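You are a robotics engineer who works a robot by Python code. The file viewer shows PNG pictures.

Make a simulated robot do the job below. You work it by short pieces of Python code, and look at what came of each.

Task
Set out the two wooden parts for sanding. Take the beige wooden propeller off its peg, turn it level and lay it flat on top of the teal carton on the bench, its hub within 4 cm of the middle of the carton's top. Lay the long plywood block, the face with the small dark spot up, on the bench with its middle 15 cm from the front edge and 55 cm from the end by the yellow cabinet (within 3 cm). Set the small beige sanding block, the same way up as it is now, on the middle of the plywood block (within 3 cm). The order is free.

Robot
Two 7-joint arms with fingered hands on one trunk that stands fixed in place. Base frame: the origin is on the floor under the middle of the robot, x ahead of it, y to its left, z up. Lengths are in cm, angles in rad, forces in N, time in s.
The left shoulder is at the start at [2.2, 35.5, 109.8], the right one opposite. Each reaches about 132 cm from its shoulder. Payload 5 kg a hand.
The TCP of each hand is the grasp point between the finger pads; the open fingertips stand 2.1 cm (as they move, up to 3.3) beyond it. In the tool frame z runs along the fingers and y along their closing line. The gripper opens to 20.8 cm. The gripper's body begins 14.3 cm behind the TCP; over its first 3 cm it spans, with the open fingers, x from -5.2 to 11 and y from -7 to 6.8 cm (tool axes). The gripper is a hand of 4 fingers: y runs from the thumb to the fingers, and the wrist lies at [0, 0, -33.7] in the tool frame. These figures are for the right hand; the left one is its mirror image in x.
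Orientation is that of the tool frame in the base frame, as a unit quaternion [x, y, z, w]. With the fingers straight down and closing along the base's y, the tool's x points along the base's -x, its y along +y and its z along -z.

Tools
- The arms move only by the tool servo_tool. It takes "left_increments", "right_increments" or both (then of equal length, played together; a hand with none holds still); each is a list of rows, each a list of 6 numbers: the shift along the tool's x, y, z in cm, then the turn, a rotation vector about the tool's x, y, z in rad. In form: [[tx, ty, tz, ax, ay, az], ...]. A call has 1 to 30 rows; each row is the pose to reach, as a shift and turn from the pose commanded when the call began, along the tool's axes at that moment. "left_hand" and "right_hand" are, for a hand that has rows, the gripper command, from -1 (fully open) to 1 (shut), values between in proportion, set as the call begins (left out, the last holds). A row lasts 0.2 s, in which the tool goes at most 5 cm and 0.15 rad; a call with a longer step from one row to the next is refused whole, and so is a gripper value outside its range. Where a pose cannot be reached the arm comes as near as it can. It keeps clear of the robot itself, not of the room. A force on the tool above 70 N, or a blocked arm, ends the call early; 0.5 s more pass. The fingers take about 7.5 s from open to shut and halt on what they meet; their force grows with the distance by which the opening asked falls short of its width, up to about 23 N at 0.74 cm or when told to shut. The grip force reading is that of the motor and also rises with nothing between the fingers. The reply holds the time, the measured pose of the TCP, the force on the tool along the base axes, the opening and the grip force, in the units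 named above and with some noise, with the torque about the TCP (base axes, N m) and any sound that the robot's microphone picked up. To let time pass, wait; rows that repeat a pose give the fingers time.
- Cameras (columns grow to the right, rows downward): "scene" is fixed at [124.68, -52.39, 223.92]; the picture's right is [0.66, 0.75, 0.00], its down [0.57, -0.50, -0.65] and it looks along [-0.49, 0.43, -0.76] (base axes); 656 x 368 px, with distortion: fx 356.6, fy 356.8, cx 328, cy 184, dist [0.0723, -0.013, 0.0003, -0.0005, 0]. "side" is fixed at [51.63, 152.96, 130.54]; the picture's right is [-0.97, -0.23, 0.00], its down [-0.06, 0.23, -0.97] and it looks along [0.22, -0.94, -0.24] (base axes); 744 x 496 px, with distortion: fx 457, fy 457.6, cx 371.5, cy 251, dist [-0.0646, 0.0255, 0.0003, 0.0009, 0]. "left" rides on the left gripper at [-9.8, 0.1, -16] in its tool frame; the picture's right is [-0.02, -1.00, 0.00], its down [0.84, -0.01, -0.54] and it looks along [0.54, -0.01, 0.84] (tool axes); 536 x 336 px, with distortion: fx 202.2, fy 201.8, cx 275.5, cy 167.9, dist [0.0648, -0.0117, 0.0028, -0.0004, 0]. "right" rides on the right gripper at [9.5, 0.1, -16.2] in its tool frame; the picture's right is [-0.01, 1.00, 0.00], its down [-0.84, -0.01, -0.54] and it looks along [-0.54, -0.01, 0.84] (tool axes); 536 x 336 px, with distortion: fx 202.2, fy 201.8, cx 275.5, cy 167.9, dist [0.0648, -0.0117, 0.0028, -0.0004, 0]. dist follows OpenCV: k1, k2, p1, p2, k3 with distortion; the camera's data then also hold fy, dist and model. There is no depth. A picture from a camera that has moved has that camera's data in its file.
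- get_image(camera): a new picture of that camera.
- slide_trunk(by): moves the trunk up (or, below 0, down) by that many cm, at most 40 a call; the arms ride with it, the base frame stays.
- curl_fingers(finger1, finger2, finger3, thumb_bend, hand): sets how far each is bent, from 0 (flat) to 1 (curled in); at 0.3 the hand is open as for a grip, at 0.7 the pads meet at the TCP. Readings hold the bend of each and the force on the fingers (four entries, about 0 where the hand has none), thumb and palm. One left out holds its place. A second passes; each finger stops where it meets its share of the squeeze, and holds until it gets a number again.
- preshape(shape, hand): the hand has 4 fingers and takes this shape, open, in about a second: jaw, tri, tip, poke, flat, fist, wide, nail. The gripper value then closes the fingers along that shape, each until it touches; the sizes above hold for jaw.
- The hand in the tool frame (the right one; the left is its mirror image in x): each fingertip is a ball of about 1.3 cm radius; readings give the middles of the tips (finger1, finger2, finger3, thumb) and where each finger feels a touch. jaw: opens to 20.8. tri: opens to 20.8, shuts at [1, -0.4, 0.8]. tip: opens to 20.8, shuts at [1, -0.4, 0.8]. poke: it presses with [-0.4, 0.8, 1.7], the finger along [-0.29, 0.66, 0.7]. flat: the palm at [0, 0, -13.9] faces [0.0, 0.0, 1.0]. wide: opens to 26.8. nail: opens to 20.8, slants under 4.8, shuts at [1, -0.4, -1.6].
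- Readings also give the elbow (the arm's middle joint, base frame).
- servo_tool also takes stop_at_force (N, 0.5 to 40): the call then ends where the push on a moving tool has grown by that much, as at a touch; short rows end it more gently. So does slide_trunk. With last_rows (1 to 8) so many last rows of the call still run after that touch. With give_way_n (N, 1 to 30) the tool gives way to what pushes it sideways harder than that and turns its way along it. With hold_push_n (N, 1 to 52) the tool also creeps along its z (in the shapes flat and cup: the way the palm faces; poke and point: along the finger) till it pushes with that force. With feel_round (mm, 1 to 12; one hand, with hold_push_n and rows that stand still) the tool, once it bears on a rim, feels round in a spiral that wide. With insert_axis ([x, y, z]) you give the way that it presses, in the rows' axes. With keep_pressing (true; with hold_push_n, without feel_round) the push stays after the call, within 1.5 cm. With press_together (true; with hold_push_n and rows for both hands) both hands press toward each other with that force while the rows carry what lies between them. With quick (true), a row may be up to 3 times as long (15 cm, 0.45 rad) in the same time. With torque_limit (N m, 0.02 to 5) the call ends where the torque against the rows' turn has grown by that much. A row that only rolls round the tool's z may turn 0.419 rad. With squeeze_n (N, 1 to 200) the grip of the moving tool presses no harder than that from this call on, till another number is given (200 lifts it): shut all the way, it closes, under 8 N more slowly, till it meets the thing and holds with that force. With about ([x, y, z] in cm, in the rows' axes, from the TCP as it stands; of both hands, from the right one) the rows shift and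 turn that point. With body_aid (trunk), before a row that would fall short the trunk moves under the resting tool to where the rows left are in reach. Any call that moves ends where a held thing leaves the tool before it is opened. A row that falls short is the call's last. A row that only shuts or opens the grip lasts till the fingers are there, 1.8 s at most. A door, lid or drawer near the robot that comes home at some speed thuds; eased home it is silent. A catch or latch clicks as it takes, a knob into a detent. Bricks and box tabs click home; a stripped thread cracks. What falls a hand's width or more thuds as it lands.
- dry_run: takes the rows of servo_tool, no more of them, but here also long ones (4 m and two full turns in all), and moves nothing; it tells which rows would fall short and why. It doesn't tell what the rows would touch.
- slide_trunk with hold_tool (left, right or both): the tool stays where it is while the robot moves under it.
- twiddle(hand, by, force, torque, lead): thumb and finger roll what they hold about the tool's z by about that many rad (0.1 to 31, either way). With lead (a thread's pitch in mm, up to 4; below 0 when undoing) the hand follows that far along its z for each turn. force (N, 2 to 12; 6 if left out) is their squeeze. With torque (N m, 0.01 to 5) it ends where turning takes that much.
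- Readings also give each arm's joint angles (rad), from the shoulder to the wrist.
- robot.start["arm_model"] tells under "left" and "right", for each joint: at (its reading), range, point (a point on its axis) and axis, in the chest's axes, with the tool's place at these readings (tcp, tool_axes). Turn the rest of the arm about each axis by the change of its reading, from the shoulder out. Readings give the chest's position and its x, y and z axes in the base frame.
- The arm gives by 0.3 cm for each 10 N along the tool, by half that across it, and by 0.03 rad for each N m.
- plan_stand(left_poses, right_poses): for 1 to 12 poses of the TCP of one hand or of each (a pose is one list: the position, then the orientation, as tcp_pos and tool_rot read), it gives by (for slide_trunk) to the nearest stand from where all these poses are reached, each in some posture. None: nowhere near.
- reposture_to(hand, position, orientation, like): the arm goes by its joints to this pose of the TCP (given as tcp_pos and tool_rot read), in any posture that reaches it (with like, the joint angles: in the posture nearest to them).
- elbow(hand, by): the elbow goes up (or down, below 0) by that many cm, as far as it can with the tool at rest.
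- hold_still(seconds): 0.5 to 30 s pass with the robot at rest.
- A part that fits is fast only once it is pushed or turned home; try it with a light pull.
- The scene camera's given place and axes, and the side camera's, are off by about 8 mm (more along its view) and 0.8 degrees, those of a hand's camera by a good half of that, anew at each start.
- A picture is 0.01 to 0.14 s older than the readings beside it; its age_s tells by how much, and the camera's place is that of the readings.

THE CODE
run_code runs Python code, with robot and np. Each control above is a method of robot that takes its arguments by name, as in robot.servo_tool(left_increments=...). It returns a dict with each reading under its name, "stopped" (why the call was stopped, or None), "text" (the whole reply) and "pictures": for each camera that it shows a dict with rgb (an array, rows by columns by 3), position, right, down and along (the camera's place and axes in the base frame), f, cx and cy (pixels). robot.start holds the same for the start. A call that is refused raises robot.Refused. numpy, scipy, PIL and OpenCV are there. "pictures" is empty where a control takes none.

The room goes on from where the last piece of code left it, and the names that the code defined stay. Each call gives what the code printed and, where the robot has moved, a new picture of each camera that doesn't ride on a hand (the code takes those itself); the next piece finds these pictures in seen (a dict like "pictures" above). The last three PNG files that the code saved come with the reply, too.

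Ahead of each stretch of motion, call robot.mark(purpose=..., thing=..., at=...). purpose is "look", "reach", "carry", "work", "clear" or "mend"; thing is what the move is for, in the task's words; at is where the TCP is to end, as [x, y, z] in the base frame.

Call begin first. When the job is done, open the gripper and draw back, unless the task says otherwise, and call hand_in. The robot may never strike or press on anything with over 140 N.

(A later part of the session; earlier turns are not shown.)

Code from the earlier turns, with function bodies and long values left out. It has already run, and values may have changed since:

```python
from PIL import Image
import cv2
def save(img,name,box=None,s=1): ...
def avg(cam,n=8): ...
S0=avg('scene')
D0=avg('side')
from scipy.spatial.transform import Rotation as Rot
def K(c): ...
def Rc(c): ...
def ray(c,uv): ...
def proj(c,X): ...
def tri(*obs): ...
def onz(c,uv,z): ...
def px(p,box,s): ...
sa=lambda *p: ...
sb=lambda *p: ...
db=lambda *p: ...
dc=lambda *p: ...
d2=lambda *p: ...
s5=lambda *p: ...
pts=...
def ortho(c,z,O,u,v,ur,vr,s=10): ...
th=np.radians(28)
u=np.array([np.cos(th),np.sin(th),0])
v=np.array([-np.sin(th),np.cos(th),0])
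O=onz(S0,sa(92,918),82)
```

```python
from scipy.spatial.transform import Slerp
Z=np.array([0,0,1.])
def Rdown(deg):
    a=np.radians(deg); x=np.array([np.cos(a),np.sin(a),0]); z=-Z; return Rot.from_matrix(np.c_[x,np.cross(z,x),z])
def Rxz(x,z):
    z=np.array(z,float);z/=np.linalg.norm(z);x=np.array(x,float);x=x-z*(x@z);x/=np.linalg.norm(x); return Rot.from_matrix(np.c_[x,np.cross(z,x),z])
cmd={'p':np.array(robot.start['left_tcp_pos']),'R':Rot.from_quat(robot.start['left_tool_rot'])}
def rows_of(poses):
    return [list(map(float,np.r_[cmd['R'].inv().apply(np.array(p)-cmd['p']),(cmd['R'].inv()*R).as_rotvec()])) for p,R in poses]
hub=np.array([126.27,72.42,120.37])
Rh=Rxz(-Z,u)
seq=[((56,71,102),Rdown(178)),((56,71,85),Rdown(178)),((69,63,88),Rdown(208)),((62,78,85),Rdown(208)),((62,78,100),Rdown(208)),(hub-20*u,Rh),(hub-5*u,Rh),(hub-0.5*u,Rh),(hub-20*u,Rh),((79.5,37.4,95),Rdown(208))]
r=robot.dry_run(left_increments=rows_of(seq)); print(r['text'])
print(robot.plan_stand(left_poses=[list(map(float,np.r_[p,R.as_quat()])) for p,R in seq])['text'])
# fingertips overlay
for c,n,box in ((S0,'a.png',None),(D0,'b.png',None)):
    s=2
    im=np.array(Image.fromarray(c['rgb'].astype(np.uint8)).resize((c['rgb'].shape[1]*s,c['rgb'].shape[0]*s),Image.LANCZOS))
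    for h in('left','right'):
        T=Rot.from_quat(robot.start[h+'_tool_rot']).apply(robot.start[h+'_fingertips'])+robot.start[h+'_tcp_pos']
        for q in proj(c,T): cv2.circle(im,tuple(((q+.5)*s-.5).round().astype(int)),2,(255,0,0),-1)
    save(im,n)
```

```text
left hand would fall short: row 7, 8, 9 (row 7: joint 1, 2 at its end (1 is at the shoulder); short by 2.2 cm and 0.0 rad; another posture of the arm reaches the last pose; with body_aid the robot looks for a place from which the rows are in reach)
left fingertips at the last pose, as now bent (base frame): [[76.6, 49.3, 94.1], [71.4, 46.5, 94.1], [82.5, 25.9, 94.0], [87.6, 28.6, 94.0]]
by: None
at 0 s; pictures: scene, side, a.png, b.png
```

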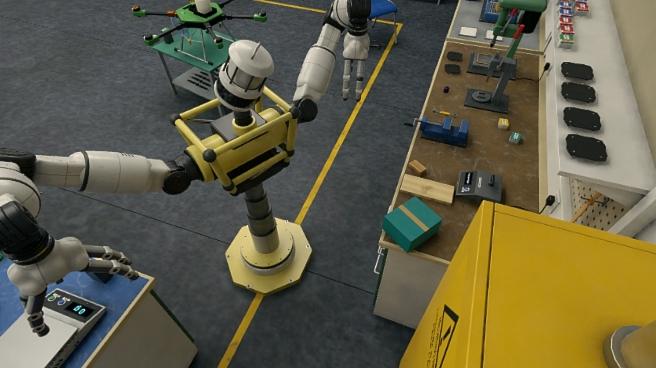

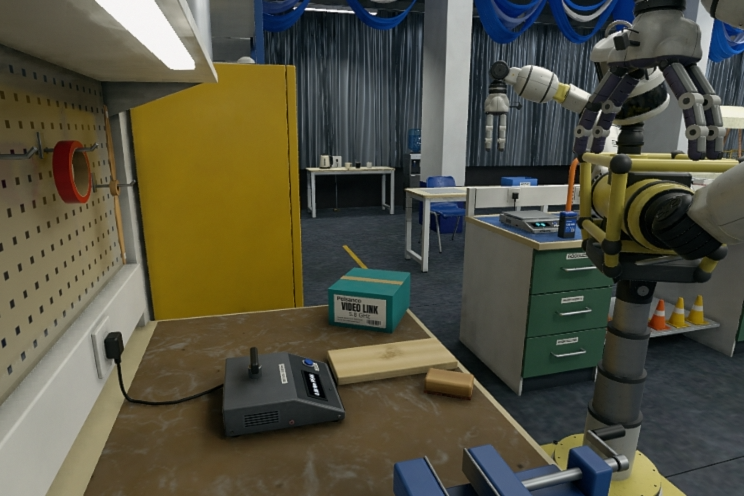

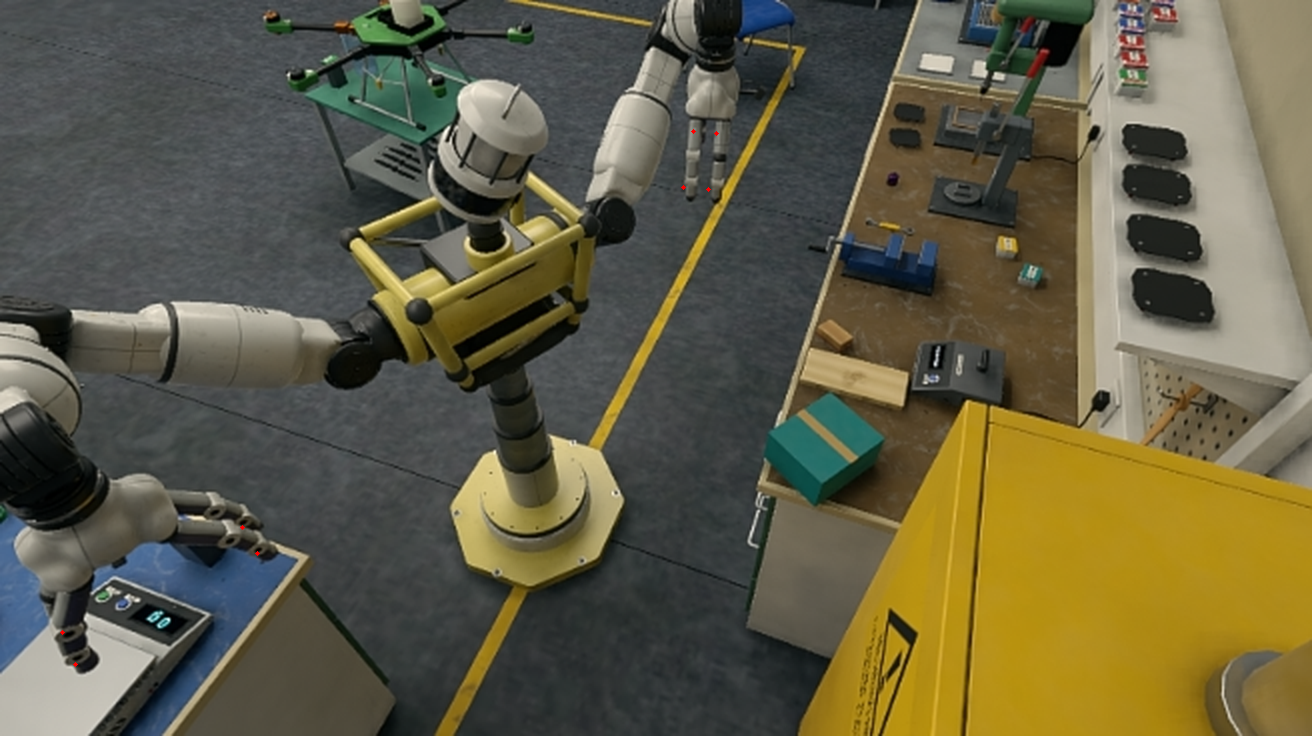

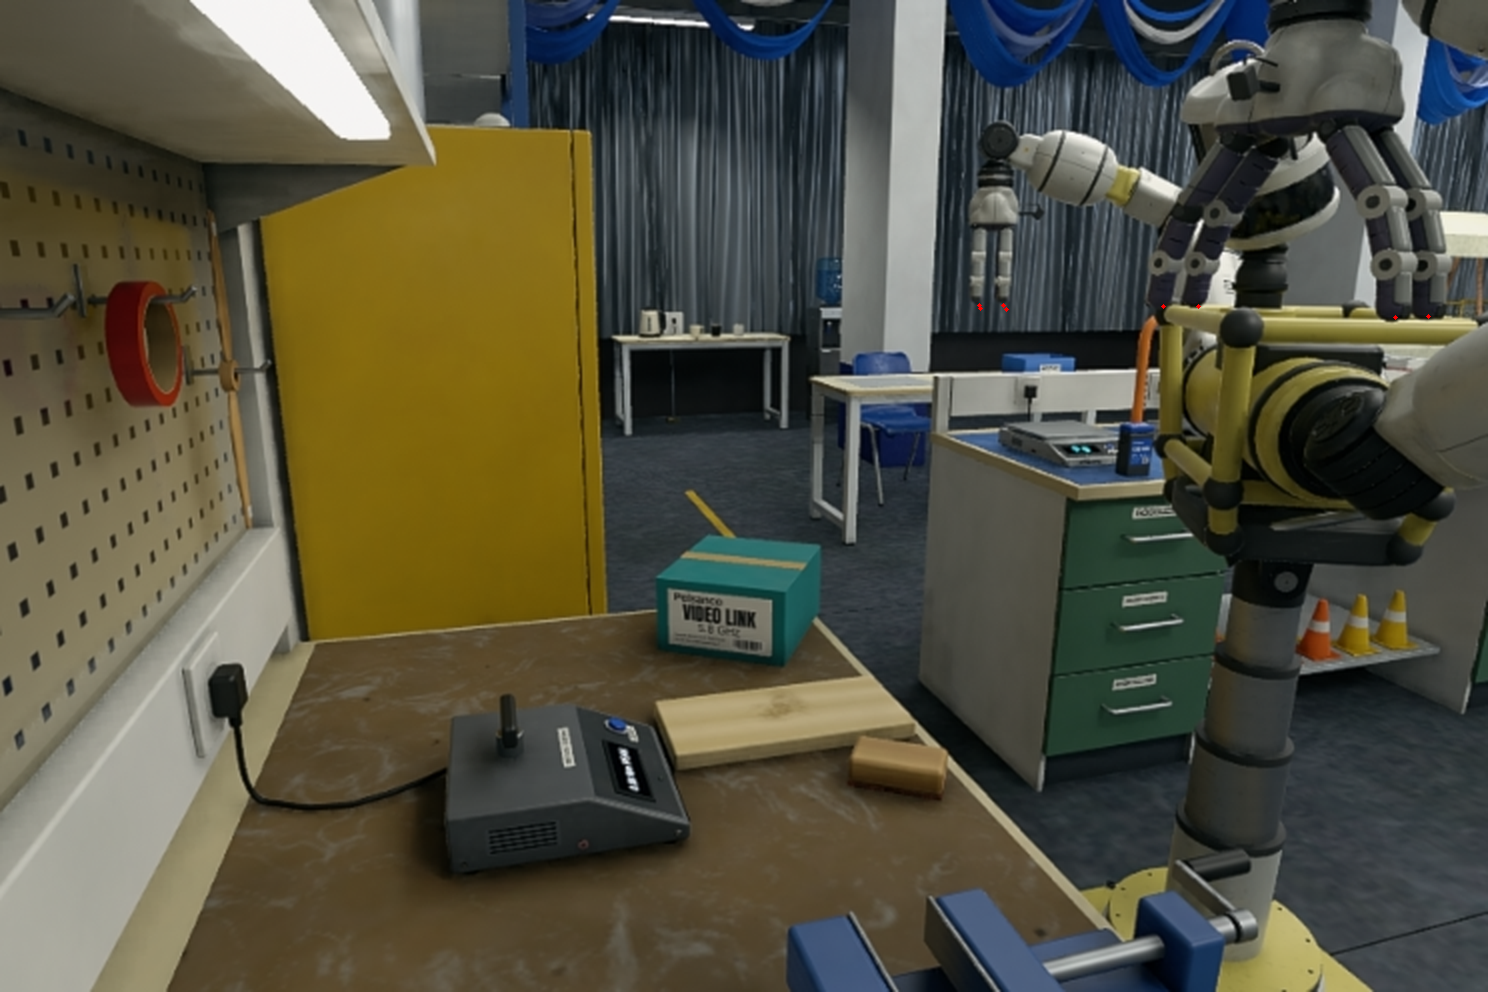

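```python
from scipy.optimize import least_squares
AM=robot.start['arm_model']['left']; lo,hi=np.array(AM['range']).T
CH=(np.array(robot.start['chest position']),np.array(robot.start['chest axes']).T)
def fk(q,ch=None):
    ch=ch or CH
    R=np.eye(3);t=np.zeros(3);J=[]
    for i in range(7):
        a=np.array(AM['axis'][i]);a=a/np.linalg.norm(a);p=np.array(AM['point'][i])
        J.append(ch[1]@(R@p+t)+ch[0])
        Ri=Rot.from_rotvec(a*(q[i]-AM['at'][i])).as_matrix()
        t=R@(p-Ri@p)+t;R=R@Ri
    return ch[1]@(R@AM['tcp']+t)+ch[0],Rot.from_matrix(ch[1]@R@np.array(AM['tool_axes']).T),np.array(J)
q0=np.array(robot.start['left_joint angles']); print(fk(q0)[0],fk(q0)[1].as_quat())
def ik(p,R,qs,ch=None,w=0.02):
    def f(q):
        a,b,_=fk(q,ch); return np.r_[a-p,30*(b*R.inv()).as_rotvec(),w*(q-qs)]
    s=least_squares(f,np.clip(qs,lo+1e-3,hi-1e-3),bounds=(lo,hi)); return s.x,np.linalg.norm(s.fun[:6])
rng=np.random.default_rng(0)
for q4 in (0.035,0.1,0.2,0.3,0.4,0.5):
    J=fk([1.57,0.2,0,q4,0,0,0])[2]; print(q4,np.linalg.norm(J[5]-J[1]))
for nm,(p,R) in (('sand',seq[0]),('hub',seq[7])):
    for i in range(10):
        q,e=ik(np.array(p),R,rng.uniform(lo,hi)); print(nm,q,round(e,2),fk(q)[2][3])
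for d in (0,1,2,3,5):
  for x in (-Z,Z):
    print(d,x,robot.plan_stand(left_poses=[list(map(float,np.r_[hub-d*u,Rxz(x,u).as_quat()]))])['text'])
```

```text
[ 20.62  53.29 128.31] [-0.35  0.94  0.   -0.  ]
0.035 98.11465881892934
0.1 98.2488873715637
0.2 98.25307745875959
0.3 98.01207508981828
0.4 97.52648549967907
0.5 96.79752826033253
sand [ 2.49  1.33 -2.12  1.73 -1.32  1.88 -1.22] 0.0 [ 13.27  84.24 120.7 ]
sand [-0.45  1.86  0.76  1.73 -1.26  1.8  -1.25] 0.0 [ 12.15  83.69 123.75]
sand [ 2.81  0.16  2.55  1.73  0.07  1.05 -2.25] 0.0 [ 21.67  45.67 155.88]
sand [-0.3   1.92  0.54  1.73  1.94 -1.72  1.87] 0.0 [ 11.1   82.76 127.18]
sand [ 2.43 -0.19  2.05  1.73 -2.4  -1.28  0.34] 0.0 [ 36.86  29.31 146.78]
sand [-0.64  1.82  1.01  1.73 -1.31  1.87 -1.23] 0.0 [ 13.22  84.22 120.83]
sand [-0.1   2.24  0.06  1.73 -0.92  1.42 -1.45] 0.0 [  9.3   75.54 140.74]
sand [ 1.45  1.32 -1.12  1.54 -2.86 -2.01 -3.  ] 64.16 [ 18.37  84.05 109.27]
sand [-0.14  2.57 -0.23  1.73 -0.56  1.17 -1.72] 0.0 [ 11.92  64.03 151.03]
sand [ 2.15 -0.28  1.71  1.73  1.03  1.52 -3.  ] 0.0 [ 44.68  25.2  136.21]
hub [ 1.45  0.29 -0.26  0.51 -0.49 -0.5   2.31] 0.0 [ 51.43  49.12 106.86]
hub [ 1.48  0.36 -0.57  0.51 -0.32 -0.53  2.46] 0.0 [ 50.77  51.49 108.05]
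hub [ 1.76 -0.02  1.85  0.51 -2.48 -0.03  2.15] 0.0 [ 52.61  38.12 117.96]
hub [ 1.78 -0.01  1.94  0.51  2.86 -0.03  3.  ] 0.01 [ 52.46  38.39 118.72]
hub [ 1.44  0.24 -0.07  0.51  2.55  0.48 -0.93] 0.0 [ 51.84  47.47 106.52]
hub [ 1.86  0.04  2.31  0.51  1.59 -0.11 -2.37] 0.0 [ 51.77  40.12 121.45]
hub [ 1.78 -0.01  1.94  0.51  2.86 -0.03  3.  ] 0.01 [ 52.46  38.39 118.72]
hub [ 1.87  0.4  -2.35  0.51  0.59 -0.48 -3.  ] 0.0 [ 49.01  52.83 120.96]
hub [ 1.73  0.46 -1.74  0.51  0.28 -0.54  3.  ] 0.0 [ 49.06  54.92 116.42]
hub [ 1.44  0.2   0.1   0.51  2.46  0.45 -1.01] 0.0 [ 52.17  45.99 106.5 ]
0 [-0. -0. -1.] by: None
0 [0. 0. 1.] by: None
1 [-0. -0. -1.] by: None
1 [0. 0. 1.] by: None
2 [-0. -0. -1.] by: None
2 [0. 0. 1.] by: None
3 [-0. -0. -1.] by: None
3 [0. 0. 1.] by: None
5 [-0. -0. -1.] by: 0.0
5 [0. 0. 1.] by: 0.0
at 0 s; pictures: scene, side
```

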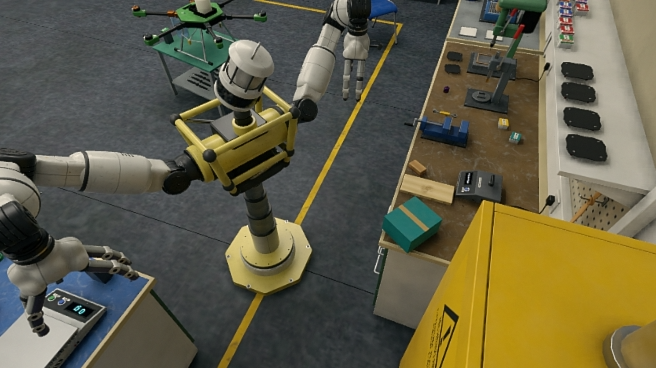

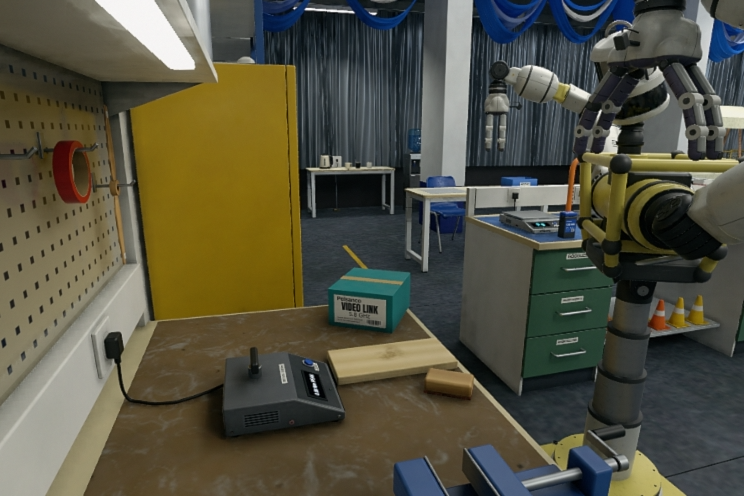

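```python
for d in (0,2,4):
    print(d,robot.dry_run(left_increments=rows_of(seq[:1]+[(hub-20*u,Rh),(hub-d*u,Rh)]))['text'])
for ang in (16,20,24):
    a=np.radians(ang); z=np.array([np.cos(a),np.sin(a),0])
    for d in (0,1,2,3): print(ang,d,robot.plan_stand(left_poses=[list(map(float,np.r_[hub-d*z,Rxz(-Z,z).as_quat()]))])['text'])
def crop(c,box,s): return np.array(Image.fromarray(np.clip(255*(c['rgb']/255.)**0.7,0,255).astype(np.uint8)).crop(box).resize(((box[2]-box[0])*s,(box[3]-box[1])*s),Image.BICUBIC))
save(np.hstack([crop(S0,(10,280,70,350),8),crop(S0,(95,225,155,295),8),crop(S0,(325,40,385,110),8)]),'a.png')
save(np.hstack([crop(D0,(475,100,520,170),7),crop(D0,(565,100,735,170),7)]),'b.png')
save(crop(S0,(215,205,325,305),9),'c.png')
```

```text
0 left hand would fall short: row 3 (row 3: joint 1, 2 at its end (1 is at the shoulder); short by 7.2 cm and 0.0 rad; another posture of the arm reaches the last pose; with body_aid the robot looks for a place from which the rows are in reach)
left fingertips at the last pose, as now bent (base frame): [[121.4, 83.3, 123.2], [121.4, 83.3, 117.4], [132.5, 62.6, 117.3], [132.5, 62.6, 123.1]]
2 left hand would fall short: row 3 (row 3: joint 1, 2 at its end (1 is at the shoulder); short by 5.1 cm and 0.0 rad; another posture of the arm reaches the last pose; with body_aid the robot looks for a place from which the rows are in reach)
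left fingertips at the last pose, as now bent (base frame): [[119.7, 82.3, 123.2], [119.7, 82.4, 117.4], [130.7, 61.7, 117.3], [130.7, 61.7, 123.1]]
4 left hand would fall short: row 3 (row 3: joint 1, 2 at its end (1 is at the shoulder); short by 3.2 cm and 0.0 rad; another posture of the arm reaches the last pose; with body_aid the robot looks for a place from which the rows are in reach)
left fingertips at the last pose, as now bent (base frame): [[117.9, 81.4, 123.2], [117.9, 81.4, 117.4], [128.9, 60.8, 117.3], [128.9, 60.8, 123.1]]
16 0 by: None
16 1 by: None
16 2 by: None
16 3 by: 0.0
20 0 by: None
20 1 by: None
20 2 by: None
20 3 by: 10.0
24 0 by: None
24 1 by: None
24 2 by: None
24 3 by: 10.0
at 0 s; pictures: scene, side, a.png, b.png, c.png
```

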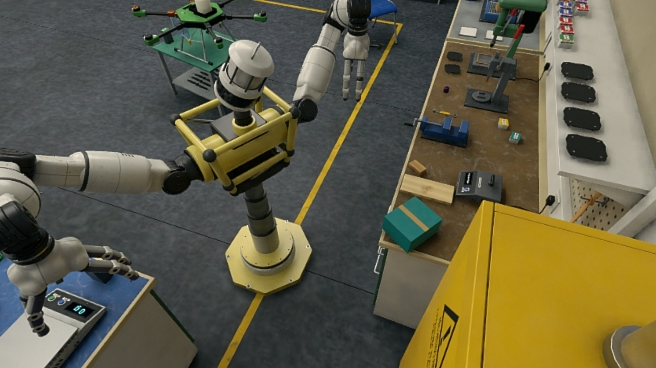

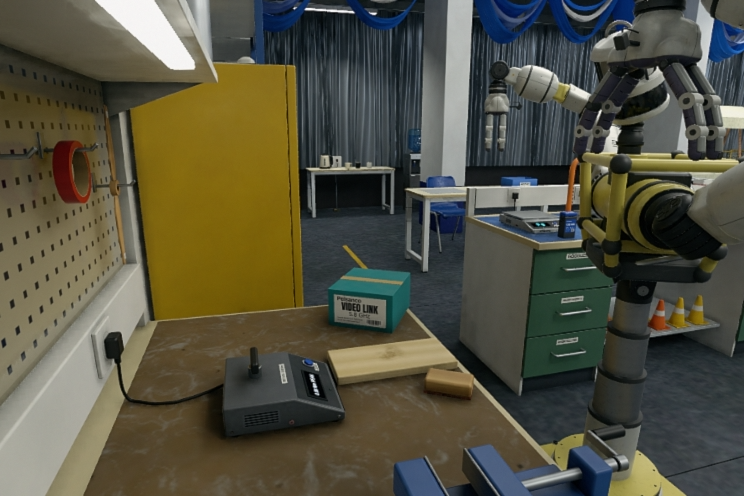

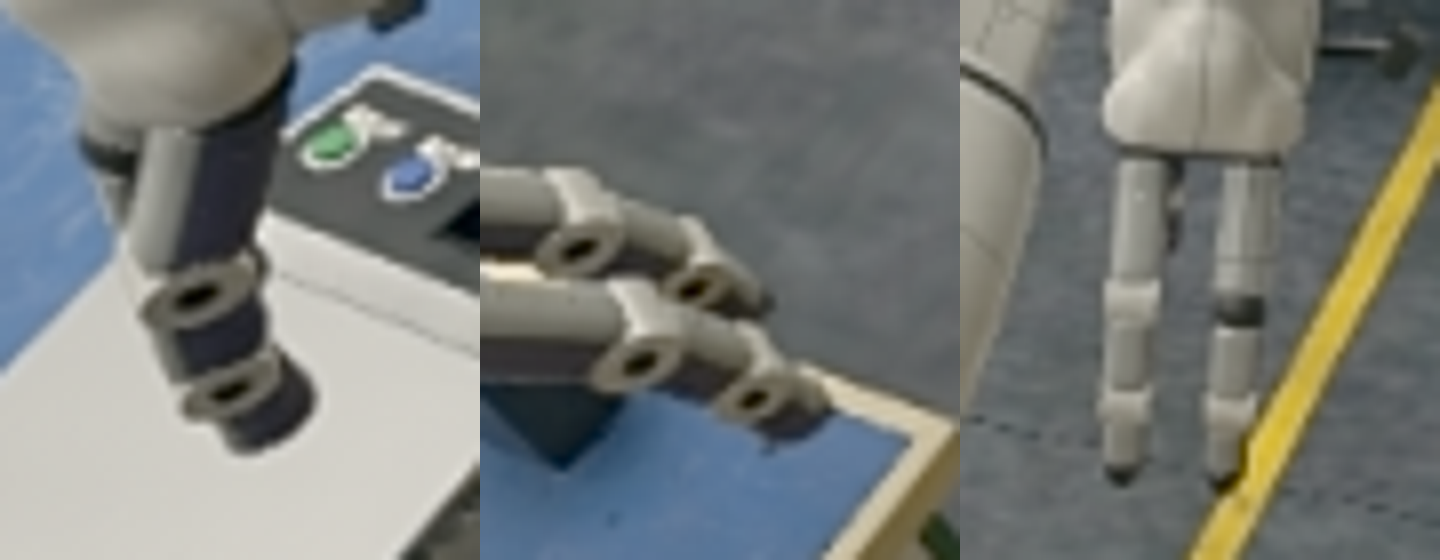

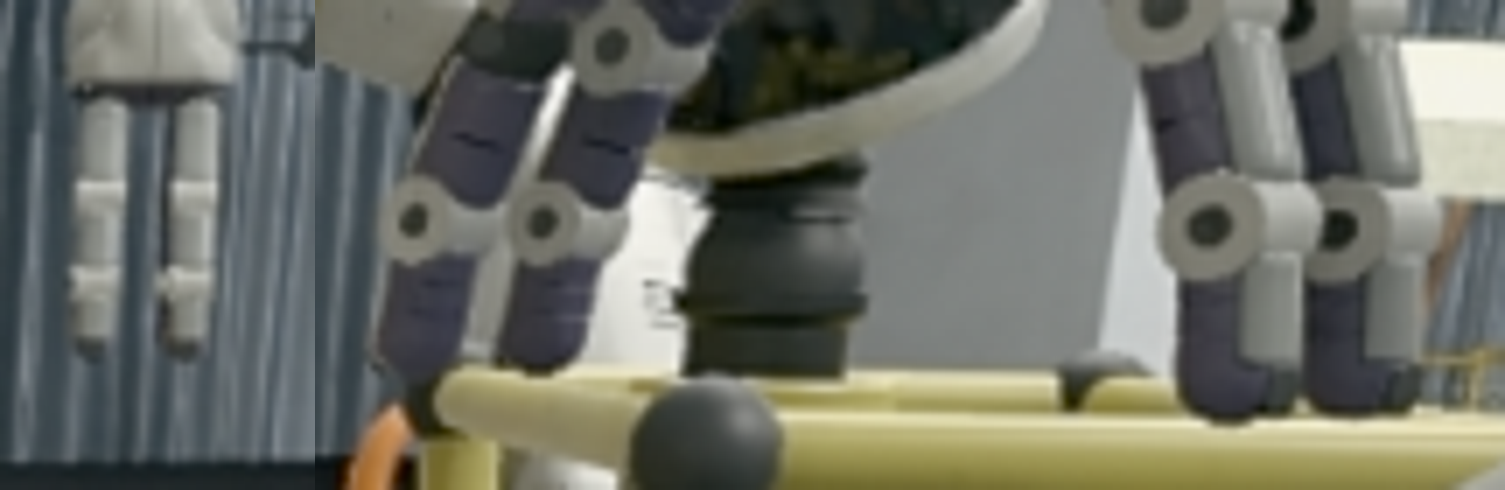

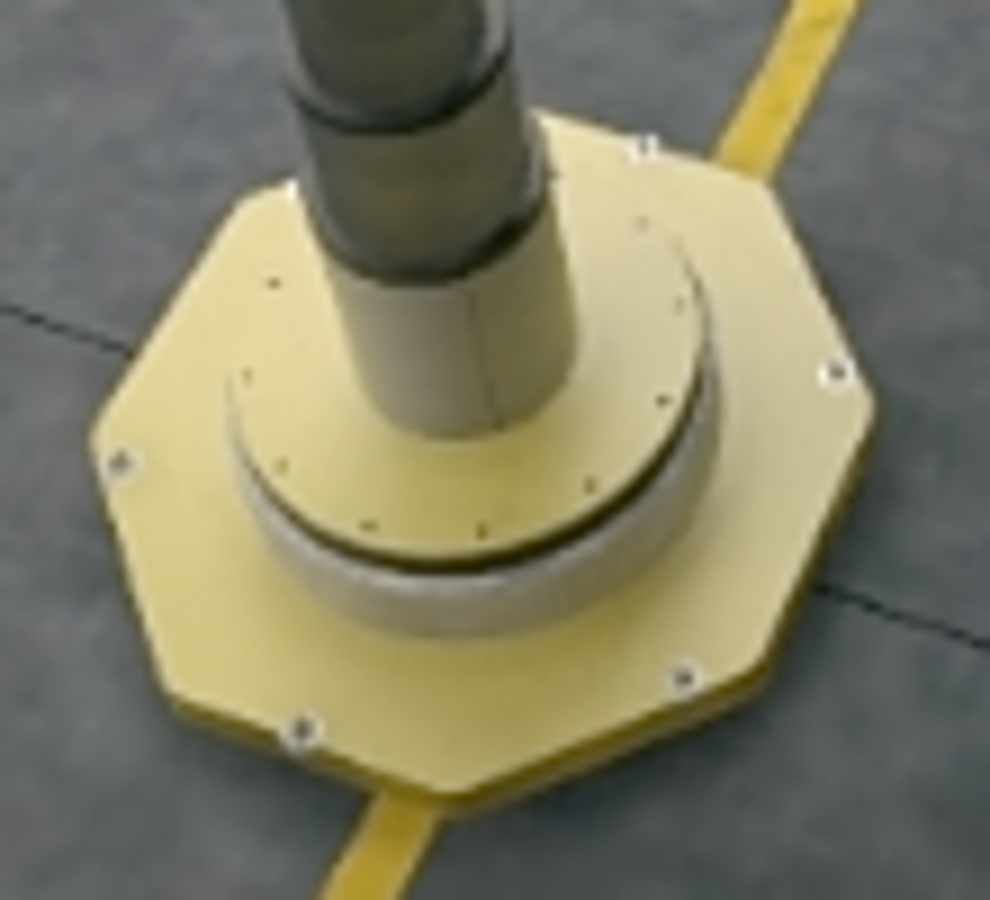

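```python
def tips(r,h='left'): return Rot.from_quat(r[h+'_tool_rot']).apply(r[h+'_fingertips'])+r[h+'_tcp_pos']
TL,TR=tips(robot.start),tips(robot.start,'right')
known=[('S',TR[2],px((268,410),(10,280),8)),('S',TR[1],px((315,408),(95,225),8)),('S',TR[0],px((260,295),(95,225),8)),('S',TL[2],px((164,464),(325,40),8)),('S',TL[3],px((267,470),(325,40),8)),
('D',TR[1],px((93,340),(475,100),7)),('D',TR[0],px((181,341),(475,100),7)),('D',TL[3],px((105,335),(565,100),7)),('D',TL[2],px((227,332),(565,100),7)),('D',TL[0],px((922,368),(565,100),7)),('D',TL[1],px((1047,364),(565,100),7))]
def adj(c,x):
    d=dict(c);R=Rc(c);d['position']=c['position']+R@x[:3];R=R@Rot.from_rotvec(x[3:6]).as_matrix();d['right'],d['down'],d['along']=R.T;return d
names=[k for k in pts if k not in('sand','plug','spindle','cabtop')]
X0=np.array([tri((S0,pts[k][0]),(D0,pts[k][1]))[0] for k in names])
def res(x):
    C={'S':adj(S0,x[:6]),'D':adj(D0,x[6:12])};X=x[12:].reshape(-1,3);r=[]
    for c,T,uv in known: r+=list((proj(C[c],T)[0]-uv)/0.8)
    r+=list(((proj(C['S'],X)-[pts[k][0] for k in names])/0.5).ravel())+list(((proj(C['D'],X)-[pts[k][1] for k in names])/0.5).ravel())
    r+=list((X[:4,2]-X[:4,2].mean())/0.05)+list((X[4:8,2]-X[4:8,2].mean())/0.05)
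    r+=list(x[:12]/np.tile([.6,.6,1.2,.01,.01,.01],2)); return np.array(r)
s=least_squares(res,np.r_[np.zeros(12),X0.ravel()]); print(s.x[:12]*np.tile([1,1,1,57,57,57],2),s.cost,s.fun[:22])
xS,xD=s.x[:6],s.x[6:12];S1,D1=adj(S0,xS),adj(D0,xD)
W={}
for k,(a,b) in pts.items(): W[k],e=tri((S1,a),(D1,b)); print(k,W[k],e)
print('plybot',tri((S1,sa(808,548)),(D1,db(192,760))))
zb=W['ply1'][2]-1.8
print('corner',onz(S1,sa(92,918),zb),'front',onz(S1,sa(388,0),zb),onz(S1,(444,40),zb),onz(D1,db(765,408),zb),onz(D1,db(1503,1188),zb))
for h in (3,3.5):
  print('sand top S',[onz(S1,sa(*p),zb+h) for p in((388,132),(452,96),(568,187),(500,227))])
  print('sand top D',[onz(D1,db(*p),zb+h) for p in((1220,868),(1195,938),(875,895),(910,825))])
print('sand bottom',[onz(D1,db(*p),zb) for p in((868,998),(1195,1050))])
```

```text
[-0.8   0.42 -0.82  0.49 -0.25 -0.43  0.36  0.04  0.82 -0.64  0.24 -0.04] 11.555021245406465 [ 0.83 -0.94 -0.47  0.5  -0.95  1.66 -0.04 -1.37 -0.12 -1.03 -0.12  0.41  0.73  0.44  0.17 -0.85  0.53 -0.18  0.23  0.14 -1.08  0.79]
cart1 [70.04 48.96 91.88] [0.02, 0.02]
cart2 [87.03 47.7  91.91] [0.09, 0.09]
cart3 [85.55 27.71 91.91] [0.07, 0.07]
cart4 [68.8  29.02 91.93] [0.02, 0.02]
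ply1 [53.43 63.23 83.76] [0.06, 0.06]
ply2 [75.84 75.52 83.86] [0.05, 0.05]
ply3 [81.51 65.33 83.96] [0.01, 0.01]
ply4 [59.14 52.83 83.84] [0.1, 0.1]
sand [54.54 71.76 84.9 ] [0.01, 0.01]
btn [82.04 75.87 86.8 ] [0.08, 0.08]
hub [124.36  73.59 119.62] [0.03, 0.03]
pegtip [120.72  71.8  120.88] [0.0, 0.0]
pegbend [121.49  72.03 120.09] [0.03, 0.03]
pegbase [127.66  75.17 120.06] [0.01, 0.01]
shelfc [113.46  49.06 142.24] [0.07, 0.07]
cabtop [106.7   16.28 150.16] [0.0, 0.0]
plug [112.54  91.59  94.31] [0.0, 0.0]
spindle [87.57 86.22 93.83] [0.34, 0.34]
plybot (array([81.47, 65.52, 82.19]), [0.08, 0.08])
corner [73.   22.82 81.96] front [41.35 80.5  81.96] [-23.67 198.28  81.96] [68.54 31.24 81.96] [42.65 79.22 81.96]
sand top S [array([49.99, 69.68, 84.96]), array([50.46, 74.45, 84.96]), array([59.02, 73.75, 84.96]), array([58.54, 68.72, 84.96])]
sand top D [array([49.96, 70.07, 84.96]), array([50.56, 73.98, 84.96]), array([59.17, 73.63, 84.96]), array([58.66, 69.55, 84.96])]
sand top S [array([50.26, 69.24, 85.46]), array([50.72, 73.99, 85.46]), array([59.25, 73.3 , 85.46]), array([58.78, 68.28, 85.46])]
sand top D [array([49.98, 70.97, 85.46]), array([50.56, 74.84, 85.46]), array([59.09, 74.5 , 85.46]), array([58.58, 70.46, 85.46])]
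sand bottom [array([59.23, 73.97, 81.96]), array([50.36, 74.6 , 81.96])]
at 0 s; pictures: none, as the robot has not moved
```

```python
th=np.radians(28.7); u=np.array([np.cos(th),np.sin(th),0]); v=np.array([-np.sin(th),np.cos(th),0]); O=np.array([73.05,22.85,82.0])
B=lambda X: np.array([(np.array(X)-O)@u,(np.array(X)-O)@v,np.array(X)[...,2]]).T
Wd=lambda a,b,z: np.r_[(O+a*u+b*v)[:2],z]
for k in W: print(k,B(W[k]))
hub=W['hub']
def sols(p,R,n=60):
    out=[]
    for i in range(n):
        q,e=ik(np.array(p),R,rng.uniform(lo,hi))
        if e<0.05 and np.min(np.r_[q-lo,hi-q])>0.08: out.append(q)
    return out
def jpath(qa,qb):
    F=[fk(qa+(qb-qa)*t) for t in np.linspace(0,1,15)]; P=np.array([f[0] for f in F]); d=P[-1]-P[0]
    t=np.clip((P-P[0])@d/(d@d),0,1); dev=np.linalg.norm(P-P[0]-t[:,None]*d,axis=1).max()
    rot=sum((F[i][1].inv()*F[i+1][1]).magnitude() for i in range(14))
    return round(dev,1),round(np.linalg.norm(np.diff(P,axis=0),axis=1).sum(),1),round(P[:,2].min(),1),round(rot,2)
for hd in (175.5,-4.5):
    L=sols((54,71.8,100),Rdown(hd))
    L=sorted([(jpath(q0,q),tuple(q.round(2))) for q in L])
    for a,q in L[:12]: print(hd,np.array(a),np.array(q))
```

```text
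cart1 [ 9.9  24.35 91.88]
cart2 [24.2  15.08 91.91]
cart3 [13.29 -1.74 91.91]
cart4 [-0.77  7.46 91.93]
ply1 [ 2.19 44.84 83.76]
ply2 [27.74 44.86 83.86]
ply3 [27.82 33.2  83.96]
ply4 [ 2.19 32.97 83.84]
sand [ 7.25 51.79 84.9 ]
btn [33.35 42.19 86.8 ]
hub [ 69.37  19.87 119.62]
pegtip [ 65.32  20.05 120.88]
pegbend [ 66.11  19.87 120.09]
pegbase [ 73.03  19.67 120.06]
shelfc [ 48.03   3.59 142.24]
cabtop [ 26.36 -21.92 150.16]
plug [67.65 41.33 94.31]
spindle [43.17 48.61 93.83]
175.5 [  5.8   49.4  100.     0.81] [-0.07  2.04  0.17  1.78 -1.1   1.55 -1.39]
175.5 [  5.9   49.5  100.     0.82] [-0.04  2.14  0.06  1.78 -1.01  1.46 -1.44]
175.5 [  6.   49.5 100.    0.8] [-0.16  1.91  0.38  1.78 -1.2   1.69 -1.33]
175.5 [  6.   49.5 100.    0.8] [-0.15  1.91  0.36  1.78 -1.2   1.68 -1.33]
175.5 [  6.1   49.6  100.     0.82] [-0.04  2.22 -0.02  1.78 -0.94  1.38 -1.49]
175.5 [  7.    50.2  100.     0.85] [-0.08  2.46 -0.2   1.78 -0.7   1.2  -1.67]
175.5 [  8.    51.   100.     0.81] [-0.63  1.76  1.    1.78 -1.34  1.88 -1.27]
175.5 [10.5  55.8  99.4   1.31] [ 2.56  1.38 -2.2   1.78 -1.33  1.87 -1.27]
175.5 [10.6  55.3  99.5   1.27] [ 2.48  1.39 -2.1   1.78 -1.35  1.89 -1.27]
175.5 [ 48.9  152.5  100.     6.35] [ 2.79  1.33 -2.48  1.78  1.86 -1.8   1.85]
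175.5 [ 50.3  168.3   90.2    7.04] [ 2.41 -0.19  2.02  1.78  0.78  1.25 -2.91]
175.5 [ 54.4  157.5  100.     5.86] [-0.06  2.39 -0.15  1.78  2.37 -1.25  1.53]
-4.5 [  6.5   49.9  100.     2.34] [-0.31  1.83  0.6   1.78 -1.27  1.78  1.85]
-4.5 [  6.7   50.   100.     2.35] [-0.06  2.39 -0.16  1.78 -0.77  1.24  1.52]
-4.5 [  7.1   50.3  100.     2.36] [-0.09  2.48 -0.22  1.78 -0.67  1.18  1.45]
-4.5 [  9.1   52.1  100.     2.35] [-0.85  1.74  1.26  1.78 -1.37  1.93  1.89]
-4.5 [10.2  56.4  99.2   2.58] [ 2.65  1.36 -2.31  1.78 -1.32  1.84  1.87]
-4.5 [ 38.8  133.9   98.3    4.32] [ 1.87 -0.27  1.4   1.78  1.25  1.74 -0.07]
-4.5 [ 39.3  135.5   98.1    4.33] [ 1.89 -0.27  1.44  1.78  1.23  1.72 -0.06]
-4.5 [ 43.6 148.7  95.4   4.4] [ 2.12 -0.27  1.69  1.78  1.06  1.51  0.03]
-4.5 [ 49.1  152.9  100.     5.16] [ 2.76  1.34 -2.45  1.78  1.85 -1.81 -1.29]
-4.5 [ 54.7  158.   100.     4.45] [-0.05  2.34 -0.11  1.78  2.32 -1.28 -1.58]
-4.5 [ 55.6  159.9  100.     4.52] [-0.04  2.2  -0.    1.78  2.18 -1.4  -1.48]
-4.5 [ 57.9  165.7  100.     4.68] [-0.13  1.94  0.32  1.78  1.96 -1.65 -1.34]
at 0 s; pictures: none, as the robot has not moved
```

```python
Rh=Rxz(Z,u)
Lh=sols(hub-22*u,Rh,50)
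for seed in ([-0.1,2.1,0.1,1.6,-1.1,1.5,1.5],[2.55,1.3,-2.2,1.6,-1.33,1.8,1.5]):
    qa,e=ik(Wd(15,55,93),Rdown(28.7),np.array(seed)); print(qa,e)
    for a,q in sorted([(jpath(qa,q),tuple(q.round(2))) for q in Lh])[:7]: print('   ',np.array(a),np.array(q))
def track(q,poses,n=12):
    p,R,_=fk(q)
    for p1,R1 in poses:
        sl=Slerp([0,1],Rot.concatenate([R,R1]))
        for t in np.linspace(0,1,n+1)[1:]:
            q,e=ik(p+(np.array(p1)-p)*t,sl(t),q,w=0.05)
            if round(t*n)%3==0: print(q,round(e,2),fk(q)[2][3])
        p,R=np.array(p1),R1; print()
track(np.array([2.55,1.38,-2.2,1.78,-1.33,1.87,1.87]),[((54,71.8,84.6),Rdown(-4.5)),(Wd(15,39,85),Rdown(28.7)),(Wd(15,55,92),Rdown(28.7)),(hub-22*u,Rh),(hub,Rh),(hub-15*u,Rh),(Wd(11.6,11.3,95),Rdown(28.7))])
```

```text
[-0.27  2.16  0.05  1.6  -0.99  1.32  2.13] 1.1770328684138159e-05
    [12.1  71.   93.    2.31] [-0.82  2.49  0.59  1.57  0.38 -1.04  0.46]
    [12.2  71.4  93.    2.33] [-0.83  2.48  0.6   1.57  0.37 -1.04  0.45]
    [12.8  73.2  93.    2.38] [-0.87  2.43  0.69  1.57  0.35 -1.07  0.38]
    [13.5  75.3  93.    2.44] [-0.92  2.39  0.78  1.57  0.32 -1.08  0.32]
    [15.1  79.6  93.    2.54] [-1.02  2.33  0.96  1.57  0.28 -1.12  0.21]
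    [15.9  66.4  93.    2.54] [ 1.79  0.89 -1.68  1.57  0.15 -1.17 -0.06]
    [16.   66.2  93.    2.56] [ 1.67  0.9  -1.51  1.57  0.11 -1.18 -0.14]
[ 2.46  1.33 -2.3   1.6  -1.38  1.71  2.28] 1.4168213948517952e-05
    [19.7 85.  93.   2.8] [ 2.21  0.76 -2.35  1.57  0.32 -1.09  0.31]
    [20.6  93.9  93.    3.11] [ 1.79  0.89 -1.68  1.57  0.15 -1.17 -0.06]
    [21.8  97.2  93.    3.19] [ 1.67  0.9  -1.51  1.57  0.11 -1.18 -0.14]
    [ 29.4  112.1   93.     3.52] [ 1.33  0.82 -0.99  1.57 -0.02 -1.19 -0.42]
    [ 33.7  120.3   93.     3.68] [ 1.21  0.76 -0.8   1.57 -0.08 -1.19 -0.54]
    [ 36.9  121.1   89.2    2.81] [-1.02  2.33  0.96  1.57  0.28 -1.12  0.21]
    [ 38.7  124.1   88.5    2.76] [-0.92  2.39  0.78  1.57  0.32 -1.08  0.32]
[ 2.52  1.41 -2.22  1.81 -1.36  1.82  1.87] 0.0 [ 10.58  85.39 117.38]
[ 2.49  1.44 -2.25  1.84 -1.4   1.77  1.88] 0.0 [ 10.04  85.67 116.02]
[ 2.46  1.46 -2.27  1.87 -1.43  1.72  1.88] 0.0 [  9.58  85.87 114.85]
[ 2.43  1.47 -2.3   1.88 -1.47  1.66  1.88] 0.0 [  9.23  86.01 113.88]

[ 2.38  1.38 -2.31  1.84 -1.42  1.59  2.04] 0.0 [ 12.7   85.05 116.99]
[ 2.34  1.29 -2.31  1.78 -1.38  1.53  2.2 ] 0.0 [ 16.25  83.7  119.62]
[ 2.3   1.2  -2.31  1.72 -1.34  1.49  2.35] 0.0 [ 19.79  82.02 121.76]
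[ 2.26  1.11 -2.3   1.66 -1.3   1.45  2.49] 0.0 [ 23.27  80.06 123.45]

[ 2.31  1.18 -2.3   1.66 -1.32  1.51  2.44] 0.0 [ 20.48  81.53 122.6 ]
[ 2.35  1.23 -2.3   1.65 -1.34  1.57  2.39] 0.0 [ 17.87  82.75 121.57]
[ 2.4   1.29 -2.3   1.63 -1.36  1.63  2.34] 0.0 [ 15.53  83.73 120.42]
[ 2.45  1.34 -2.3   1.61 -1.39  1.69  2.28] 0.0 [ 13.47  84.5  119.23]

[ 2.47  1.26 -2.25  1.73 -1.61  1.46  2.47] 0.0 [ 15.65  83.17 122.58]
[ 2.43  1.14 -2.24  1.8  -1.94  1.25  2.72] 0.0 [ 19.7   80.75 125.99]
[ 2.23  1.02 -2.12  1.76 -2.41  1.17  3.  ] 0.0 [ 26.72  77.38 125.94]
[ 1.84  0.89 -1.7   1.55 -2.86  1.16  3.  ] 2.38 [ 36.08  72.88 118.34]

[ 1.83  0.83 -1.72  1.38 -2.86  1.04  3.  ] 2.16 [ 38.23  70.78 118.46]
[ 1.81  0.76 -1.73  1.18 -2.86  0.92  3.  ] 1.83 [ 40.8   67.98 118.34]
[ 1.79  0.66 -1.74  0.94 -2.86  0.78  3.  ] 1.32 [ 43.88  64.05 117.85]
[ 1.74  0.52 -1.75  0.61 -2.86  0.59  3.  ] 0.45 [ 47.82  57.62 116.61]

[ 1.77  0.62 -1.74  0.85 -2.86  0.72  3.  ] 1.1 [ 45.01  62.4  117.57]
[ 1.8   0.7  -1.74  1.04 -2.86  0.83  3.  ] 1.53 [ 42.69  65.65 118.09]
[ 1.81  0.76 -1.73  1.19 -2.86  0.92  3.  ] 1.85 [ 40.67  68.12 118.35]
[ 1.83  0.81 -1.72  1.33 -2.86  1.01  3.  ] 2.08 [ 38.88  70.1  118.46]

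[ 1.88  0.85 -1.68  1.54 -2.49  1.27  2.88] 0.0 [ 37.27  71.3  120.05]
[ 1.9   0.82 -1.61  1.57 -2.09  1.5   2.79] 0.0 [ 37.92  70.23 121.42]
[ 1.87  0.77 -1.55  1.52 -1.75  1.67  2.78] 0.0 [ 39.68  68.49 120.92]
[ 1.78  0.73 -1.51  1.46 -1.44  1.79  2.82] 0.0 [ 41.74  66.87 118.16]
at 0 s; pictures: none, as the robot has not moved
```

```python
from scipy.interpolate import CubicSpline, PchipInterpolator
HP=[]  # hand pictures
def show(r):
    print('stop',r['stopped'],'t',r['clock'],'p',r['left_tcp_pos'],'B',B(r['left_tcp_pos']),'F',r['left_ft_force'],'T',r['left_wrist_torque'],'w',r['left_gripper_width'],'gf',r['left_finger_force'],r['left_finger forces'])
    print('  q',r['left_joint angles'],'tips',r['left_fingertips'],'rot err',(Rot.from_quat(r['left_tool_rot'])*cmd['R'].inv()).as_rotvec()*57.3,'chest',r['chest position'])
    ex=[l for l in r['text'].split('\n') if not l.startswith(('right_','left_t','left_f','left_w','left_g','left_s','left_b','left_j','left_e','chest','trunk','clock'))]
    if ex: print('  ',ex)
def ease(n,a=0.25):
    t=np.linspace(0,1,2001); vv=np.minimum(1,np.minimum(t,1-t)/a); s=np.cumsum(vv); s/=s[-1]
    return np.interp(np.arange(1,n+1)/n,t,s)
def path(p1,R1,n,ctrl=(),rr=(0,1),a=0.25):
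    C=np.array([cmd['p']]+[np.array(c,float) for c in ctrl]+[np.array(p1,float)])
    from scipy.special import comb
    t=np.linspace(0,1,400);m=len(C)-1
    Q=sum(comb(m,i)*(t**i*(1-t)**(m-i))[:,None]*C[i] for i in range(m+1))
    L=np.r_[0,np.cumsum(np.linalg.norm(np.diff(Q,axis=0),axis=1)+1e-9)];L/=L[-1]
    sl=Slerp([0,1],Rot.concatenate([cmd['R'],R1]))
    return [(np.array([np.interp(s,L,Q[:,k]) for k in range(3)]),sl(float(np.clip((s-rr[0])/(rr[1]-rr[0]),0,1)))) for s in ease(n,a)]
def gv(w): return float(np.clip(1-2*w/20.8,-1,1))
def run(poses,**kw):
    global last
    r=robot.servo_tool(left_increments=rows_of(poses),**kw); last=r
    if r['stopped'] or 'hold_push_n' in kw or 'give_way_n' in kw:
        cmd['p']=np.array(r['left_tcp_pos']); cmd['R']=Rot.from_quat(r['left_tool_rot'])
    else: cmd['p'],cmd['R']=np.array(poses[-1][0],float),poses[-1][1]
    show(r); return r
def hand(name='a.png',s=3):
    c=avg('left',6); c['r']=last; HP.append(c); save(c['rgb'],name,None,s); return c
tgt=[54.0,71.8,99.0]
ps=path(tgt,Rdown(-4.5),23,ctrl=[(50,69.5,116)])
d=robot.dry_run(left_increments=rows_of(ps)); print(d['text'])
if 'short' not in d['text']:
    robot.mark(purpose='reach',thing='small beige sanding block',at=[54.0,71.8,84.6])
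    r=run(ps,left_hand=gv(7.5)); print(r['pictures'].keys()); H=hand()
```

```text
every row is in reach
left fingertips at the last pose, as now bent (base frame): [[50.2, 60.5, 98.1], [56.0, 60.0, 98.1], [57.8, 83.4, 98.1], [52.0, 83.8, 98.2]]
stop None t 5.1 p [53.95, 71.96, 99.02] B [ 6.83 52.25 99.02] F [-1.0, -0.9, 0.5] T [0.02, -0.05, -0.01] w 7.51 gf 0.1 [0.0, 0.0, 0.0, 0.0, 0.1, 0.0]
  q [-0.056, 2.293, -0.089, 1.785, -0.876, 1.302, 1.599] tips [[-2.94, 4.96, 0.87], [2.88, 4.91, 0.96], [2.95, -5.06, 0.89], [-2.93, -5.07, 0.81]] rot err [0.12 0.11 0.03] chest [0.23, 0.03, 109.74]
   ["left joints allow a turn about the tool's z of: [4.712, -1.571]"]
dict_keys([])
at 5 s; pictures: scene, side, a.png
```

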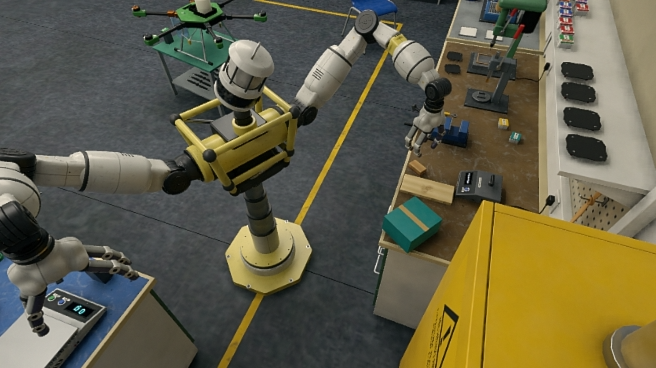

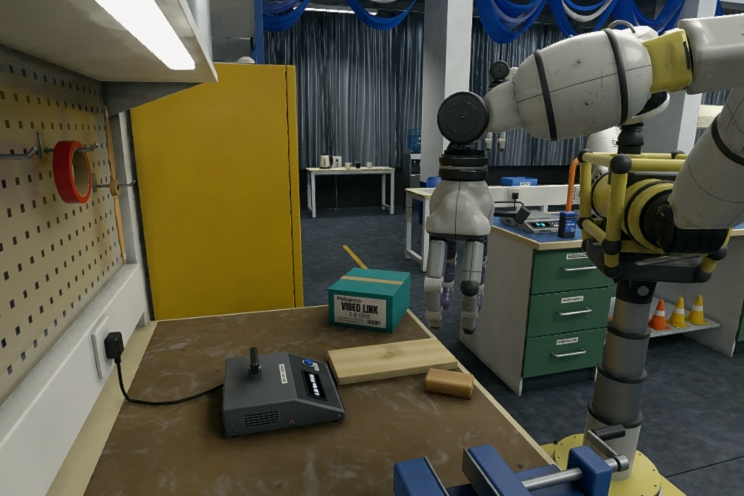

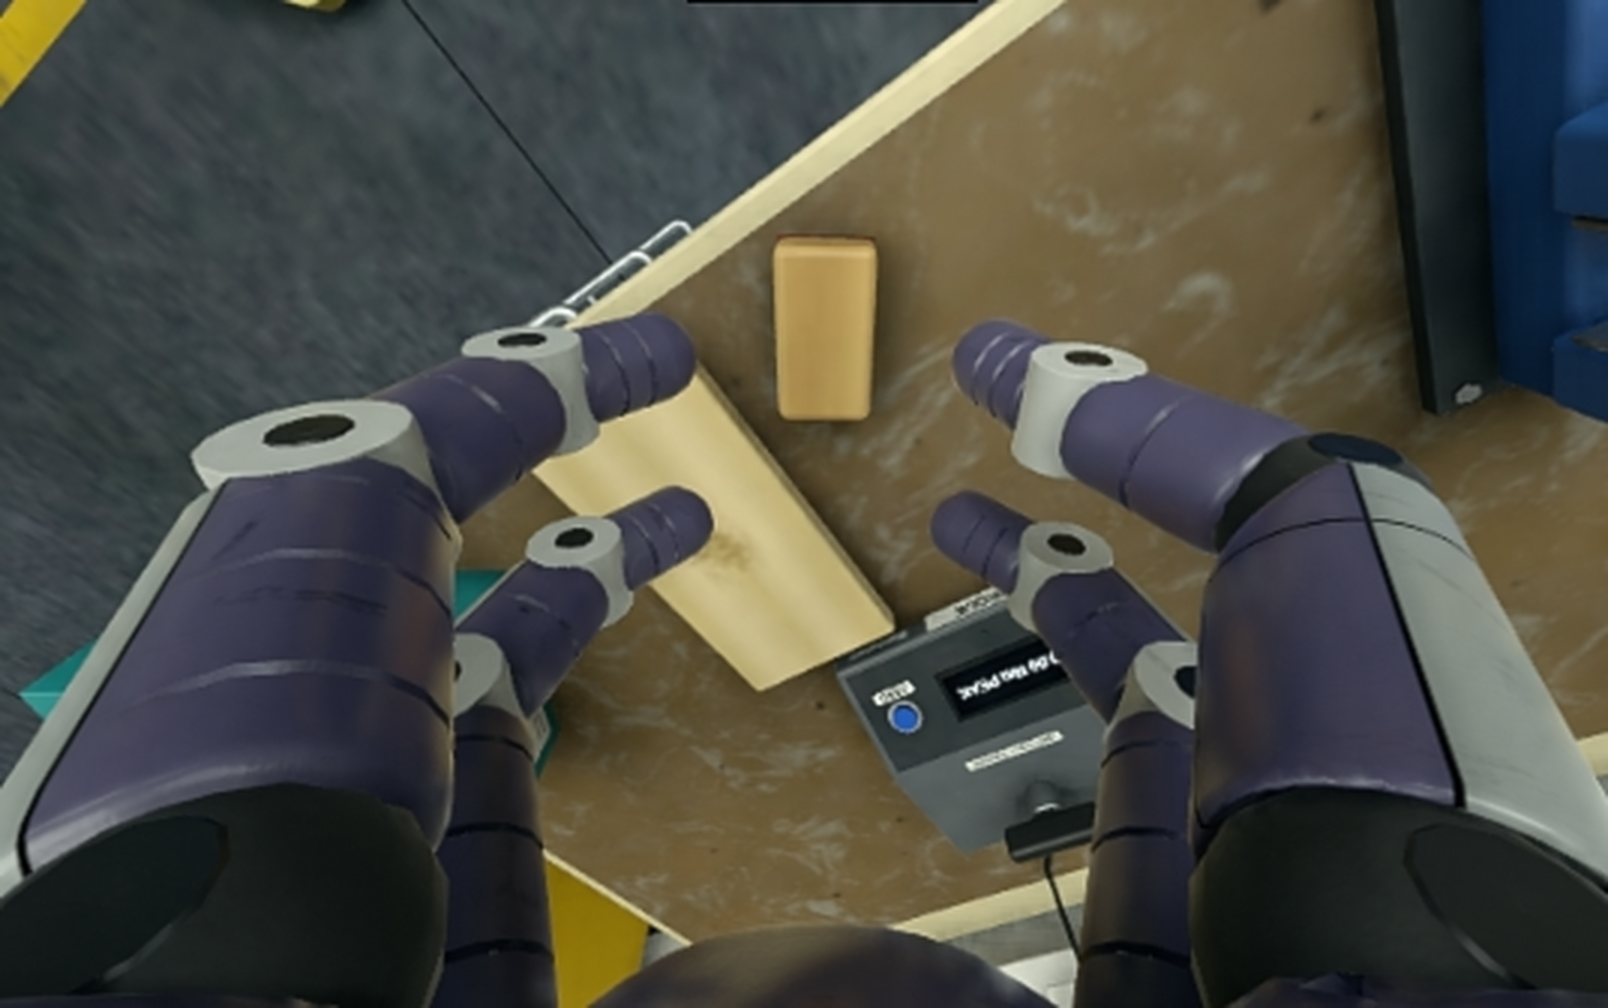

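```python
h3=lambda *p:px(p,(0,0),3)
print([onz(H,h3(*p),84.7) for p in((774,244),(877,244),(870,420),(780,420))])
print('bottom',[onz(H,h3(*p),82) for p in((778,236),(874,236))])
print('ply',[B(onz(H,h3(*p),83.8)) for p in((893,630),(760,691),(535,469),(695,378))])
print('edge',[B(onz(H,h3(*p),82)) for p in((1000,0),(570,322),(545,850),(690,941))])
print('btn',tri((H,h3(904,716)),(S1,pts['btn'][0]),(D1,pts['btn'][1])),'ply2',tri((H,h3(893,630)),(S1,pts['ply2'][0]),(D1,pts['ply2'][1])),tri((H,h3(760,691)),(S1,pts['ply3'][0]),(D1,pts['ply3'][1])))
def intool(c,uv,x):
    o,d=ray(c,uv);R=Rot.from_quat(c['r']['left_tool_rot']);o=R.inv().apply(o-c['r']['left_tcp_pos']);d=R.inv().apply(d);return o+d*(x-o[0])/d[0]
print('knuckles',intool(H,h3(573,538),1.45),intool(H,h3(1066,544),1.45),intool(H,h3(521,340),-4.35),intool(H,h3(1088,357),-4.35),intool(H,h3(310,430),-4.45))
print((proj(H,tips(last))+.5)*3)
Da=adj(avg('side'),xD); Sa=adj(avg('scene'),xS); ra=last
def over(c,X,box,s,rad=None):
    im=crop(c,box,s)
    for x,q in zip(np.atleast_2d(X),proj(c,X)):
        p=tuple((((q-box[:2])+.5)*s-.5).round().astype(int)); cv2.circle(im,p,2,(255,0,0),-1)
        if rad: cv2.circle(im,p,int(rad*c['f']/((x-c['position'])@c['along'])*s),(0,255,0),1)
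    return im
save(np.hstack([over(Da,tips(last),(410,270,500,410),7,1.3),over(Sa,tips(last),(390,110,460,208),10,1.3)]),'a.png')
save(over(H,tips(last),(150,70,400,230),6,1.3),'b.png')
```

```text
[array([48.99, 69.85, 84.7 ]), array([49.29, 74.58, 84.7 ]), array([58.08, 74.04, 84.7 ]), array([57.77, 69.17, 84.7 ])]
bottom [array([49.07, 69.84, 82.  ]), array([49.37, 74.61, 82.  ])]
ply [array([26.51, 45.24, 83.8 ]), array([26.59, 33.81, 83.8 ]), array([ 4.18, 33.96, 83.8 ]), array([ 4.73, 45.24, 83.8 ])]
edge [array([-0.77, 65.49, 82.  ]), array([-0.84, 40.91, 82.  ]), array([34.94,  2.47, 82.  ]), array([56.79,  2.57, 82.  ])]
btn (array([81.76, 75.94, 86.3 ]), [0.81, 0.41, 0.54]) ply2 (array([75.63, 75.47, 83.53]), [0.58, 0.27, 0.39]) (array([81.29, 65.28, 83.6 ]), [0.62, 0.3, 0.4])
knuckles [ 1.45  7.86 -0.38] [ 1.45 -7.55 -0.36] [-4.35  8.5   0.94] [-4.35 -7.03  0.3 ] [-4.45  9.82 -5.08]
[[ 657.66  391.87]
 [ 682.83  549.76]
 [ 971.46  556.37]
 [1001.16  398.14]]
at 5 s; pictures: a.png, b.png
```

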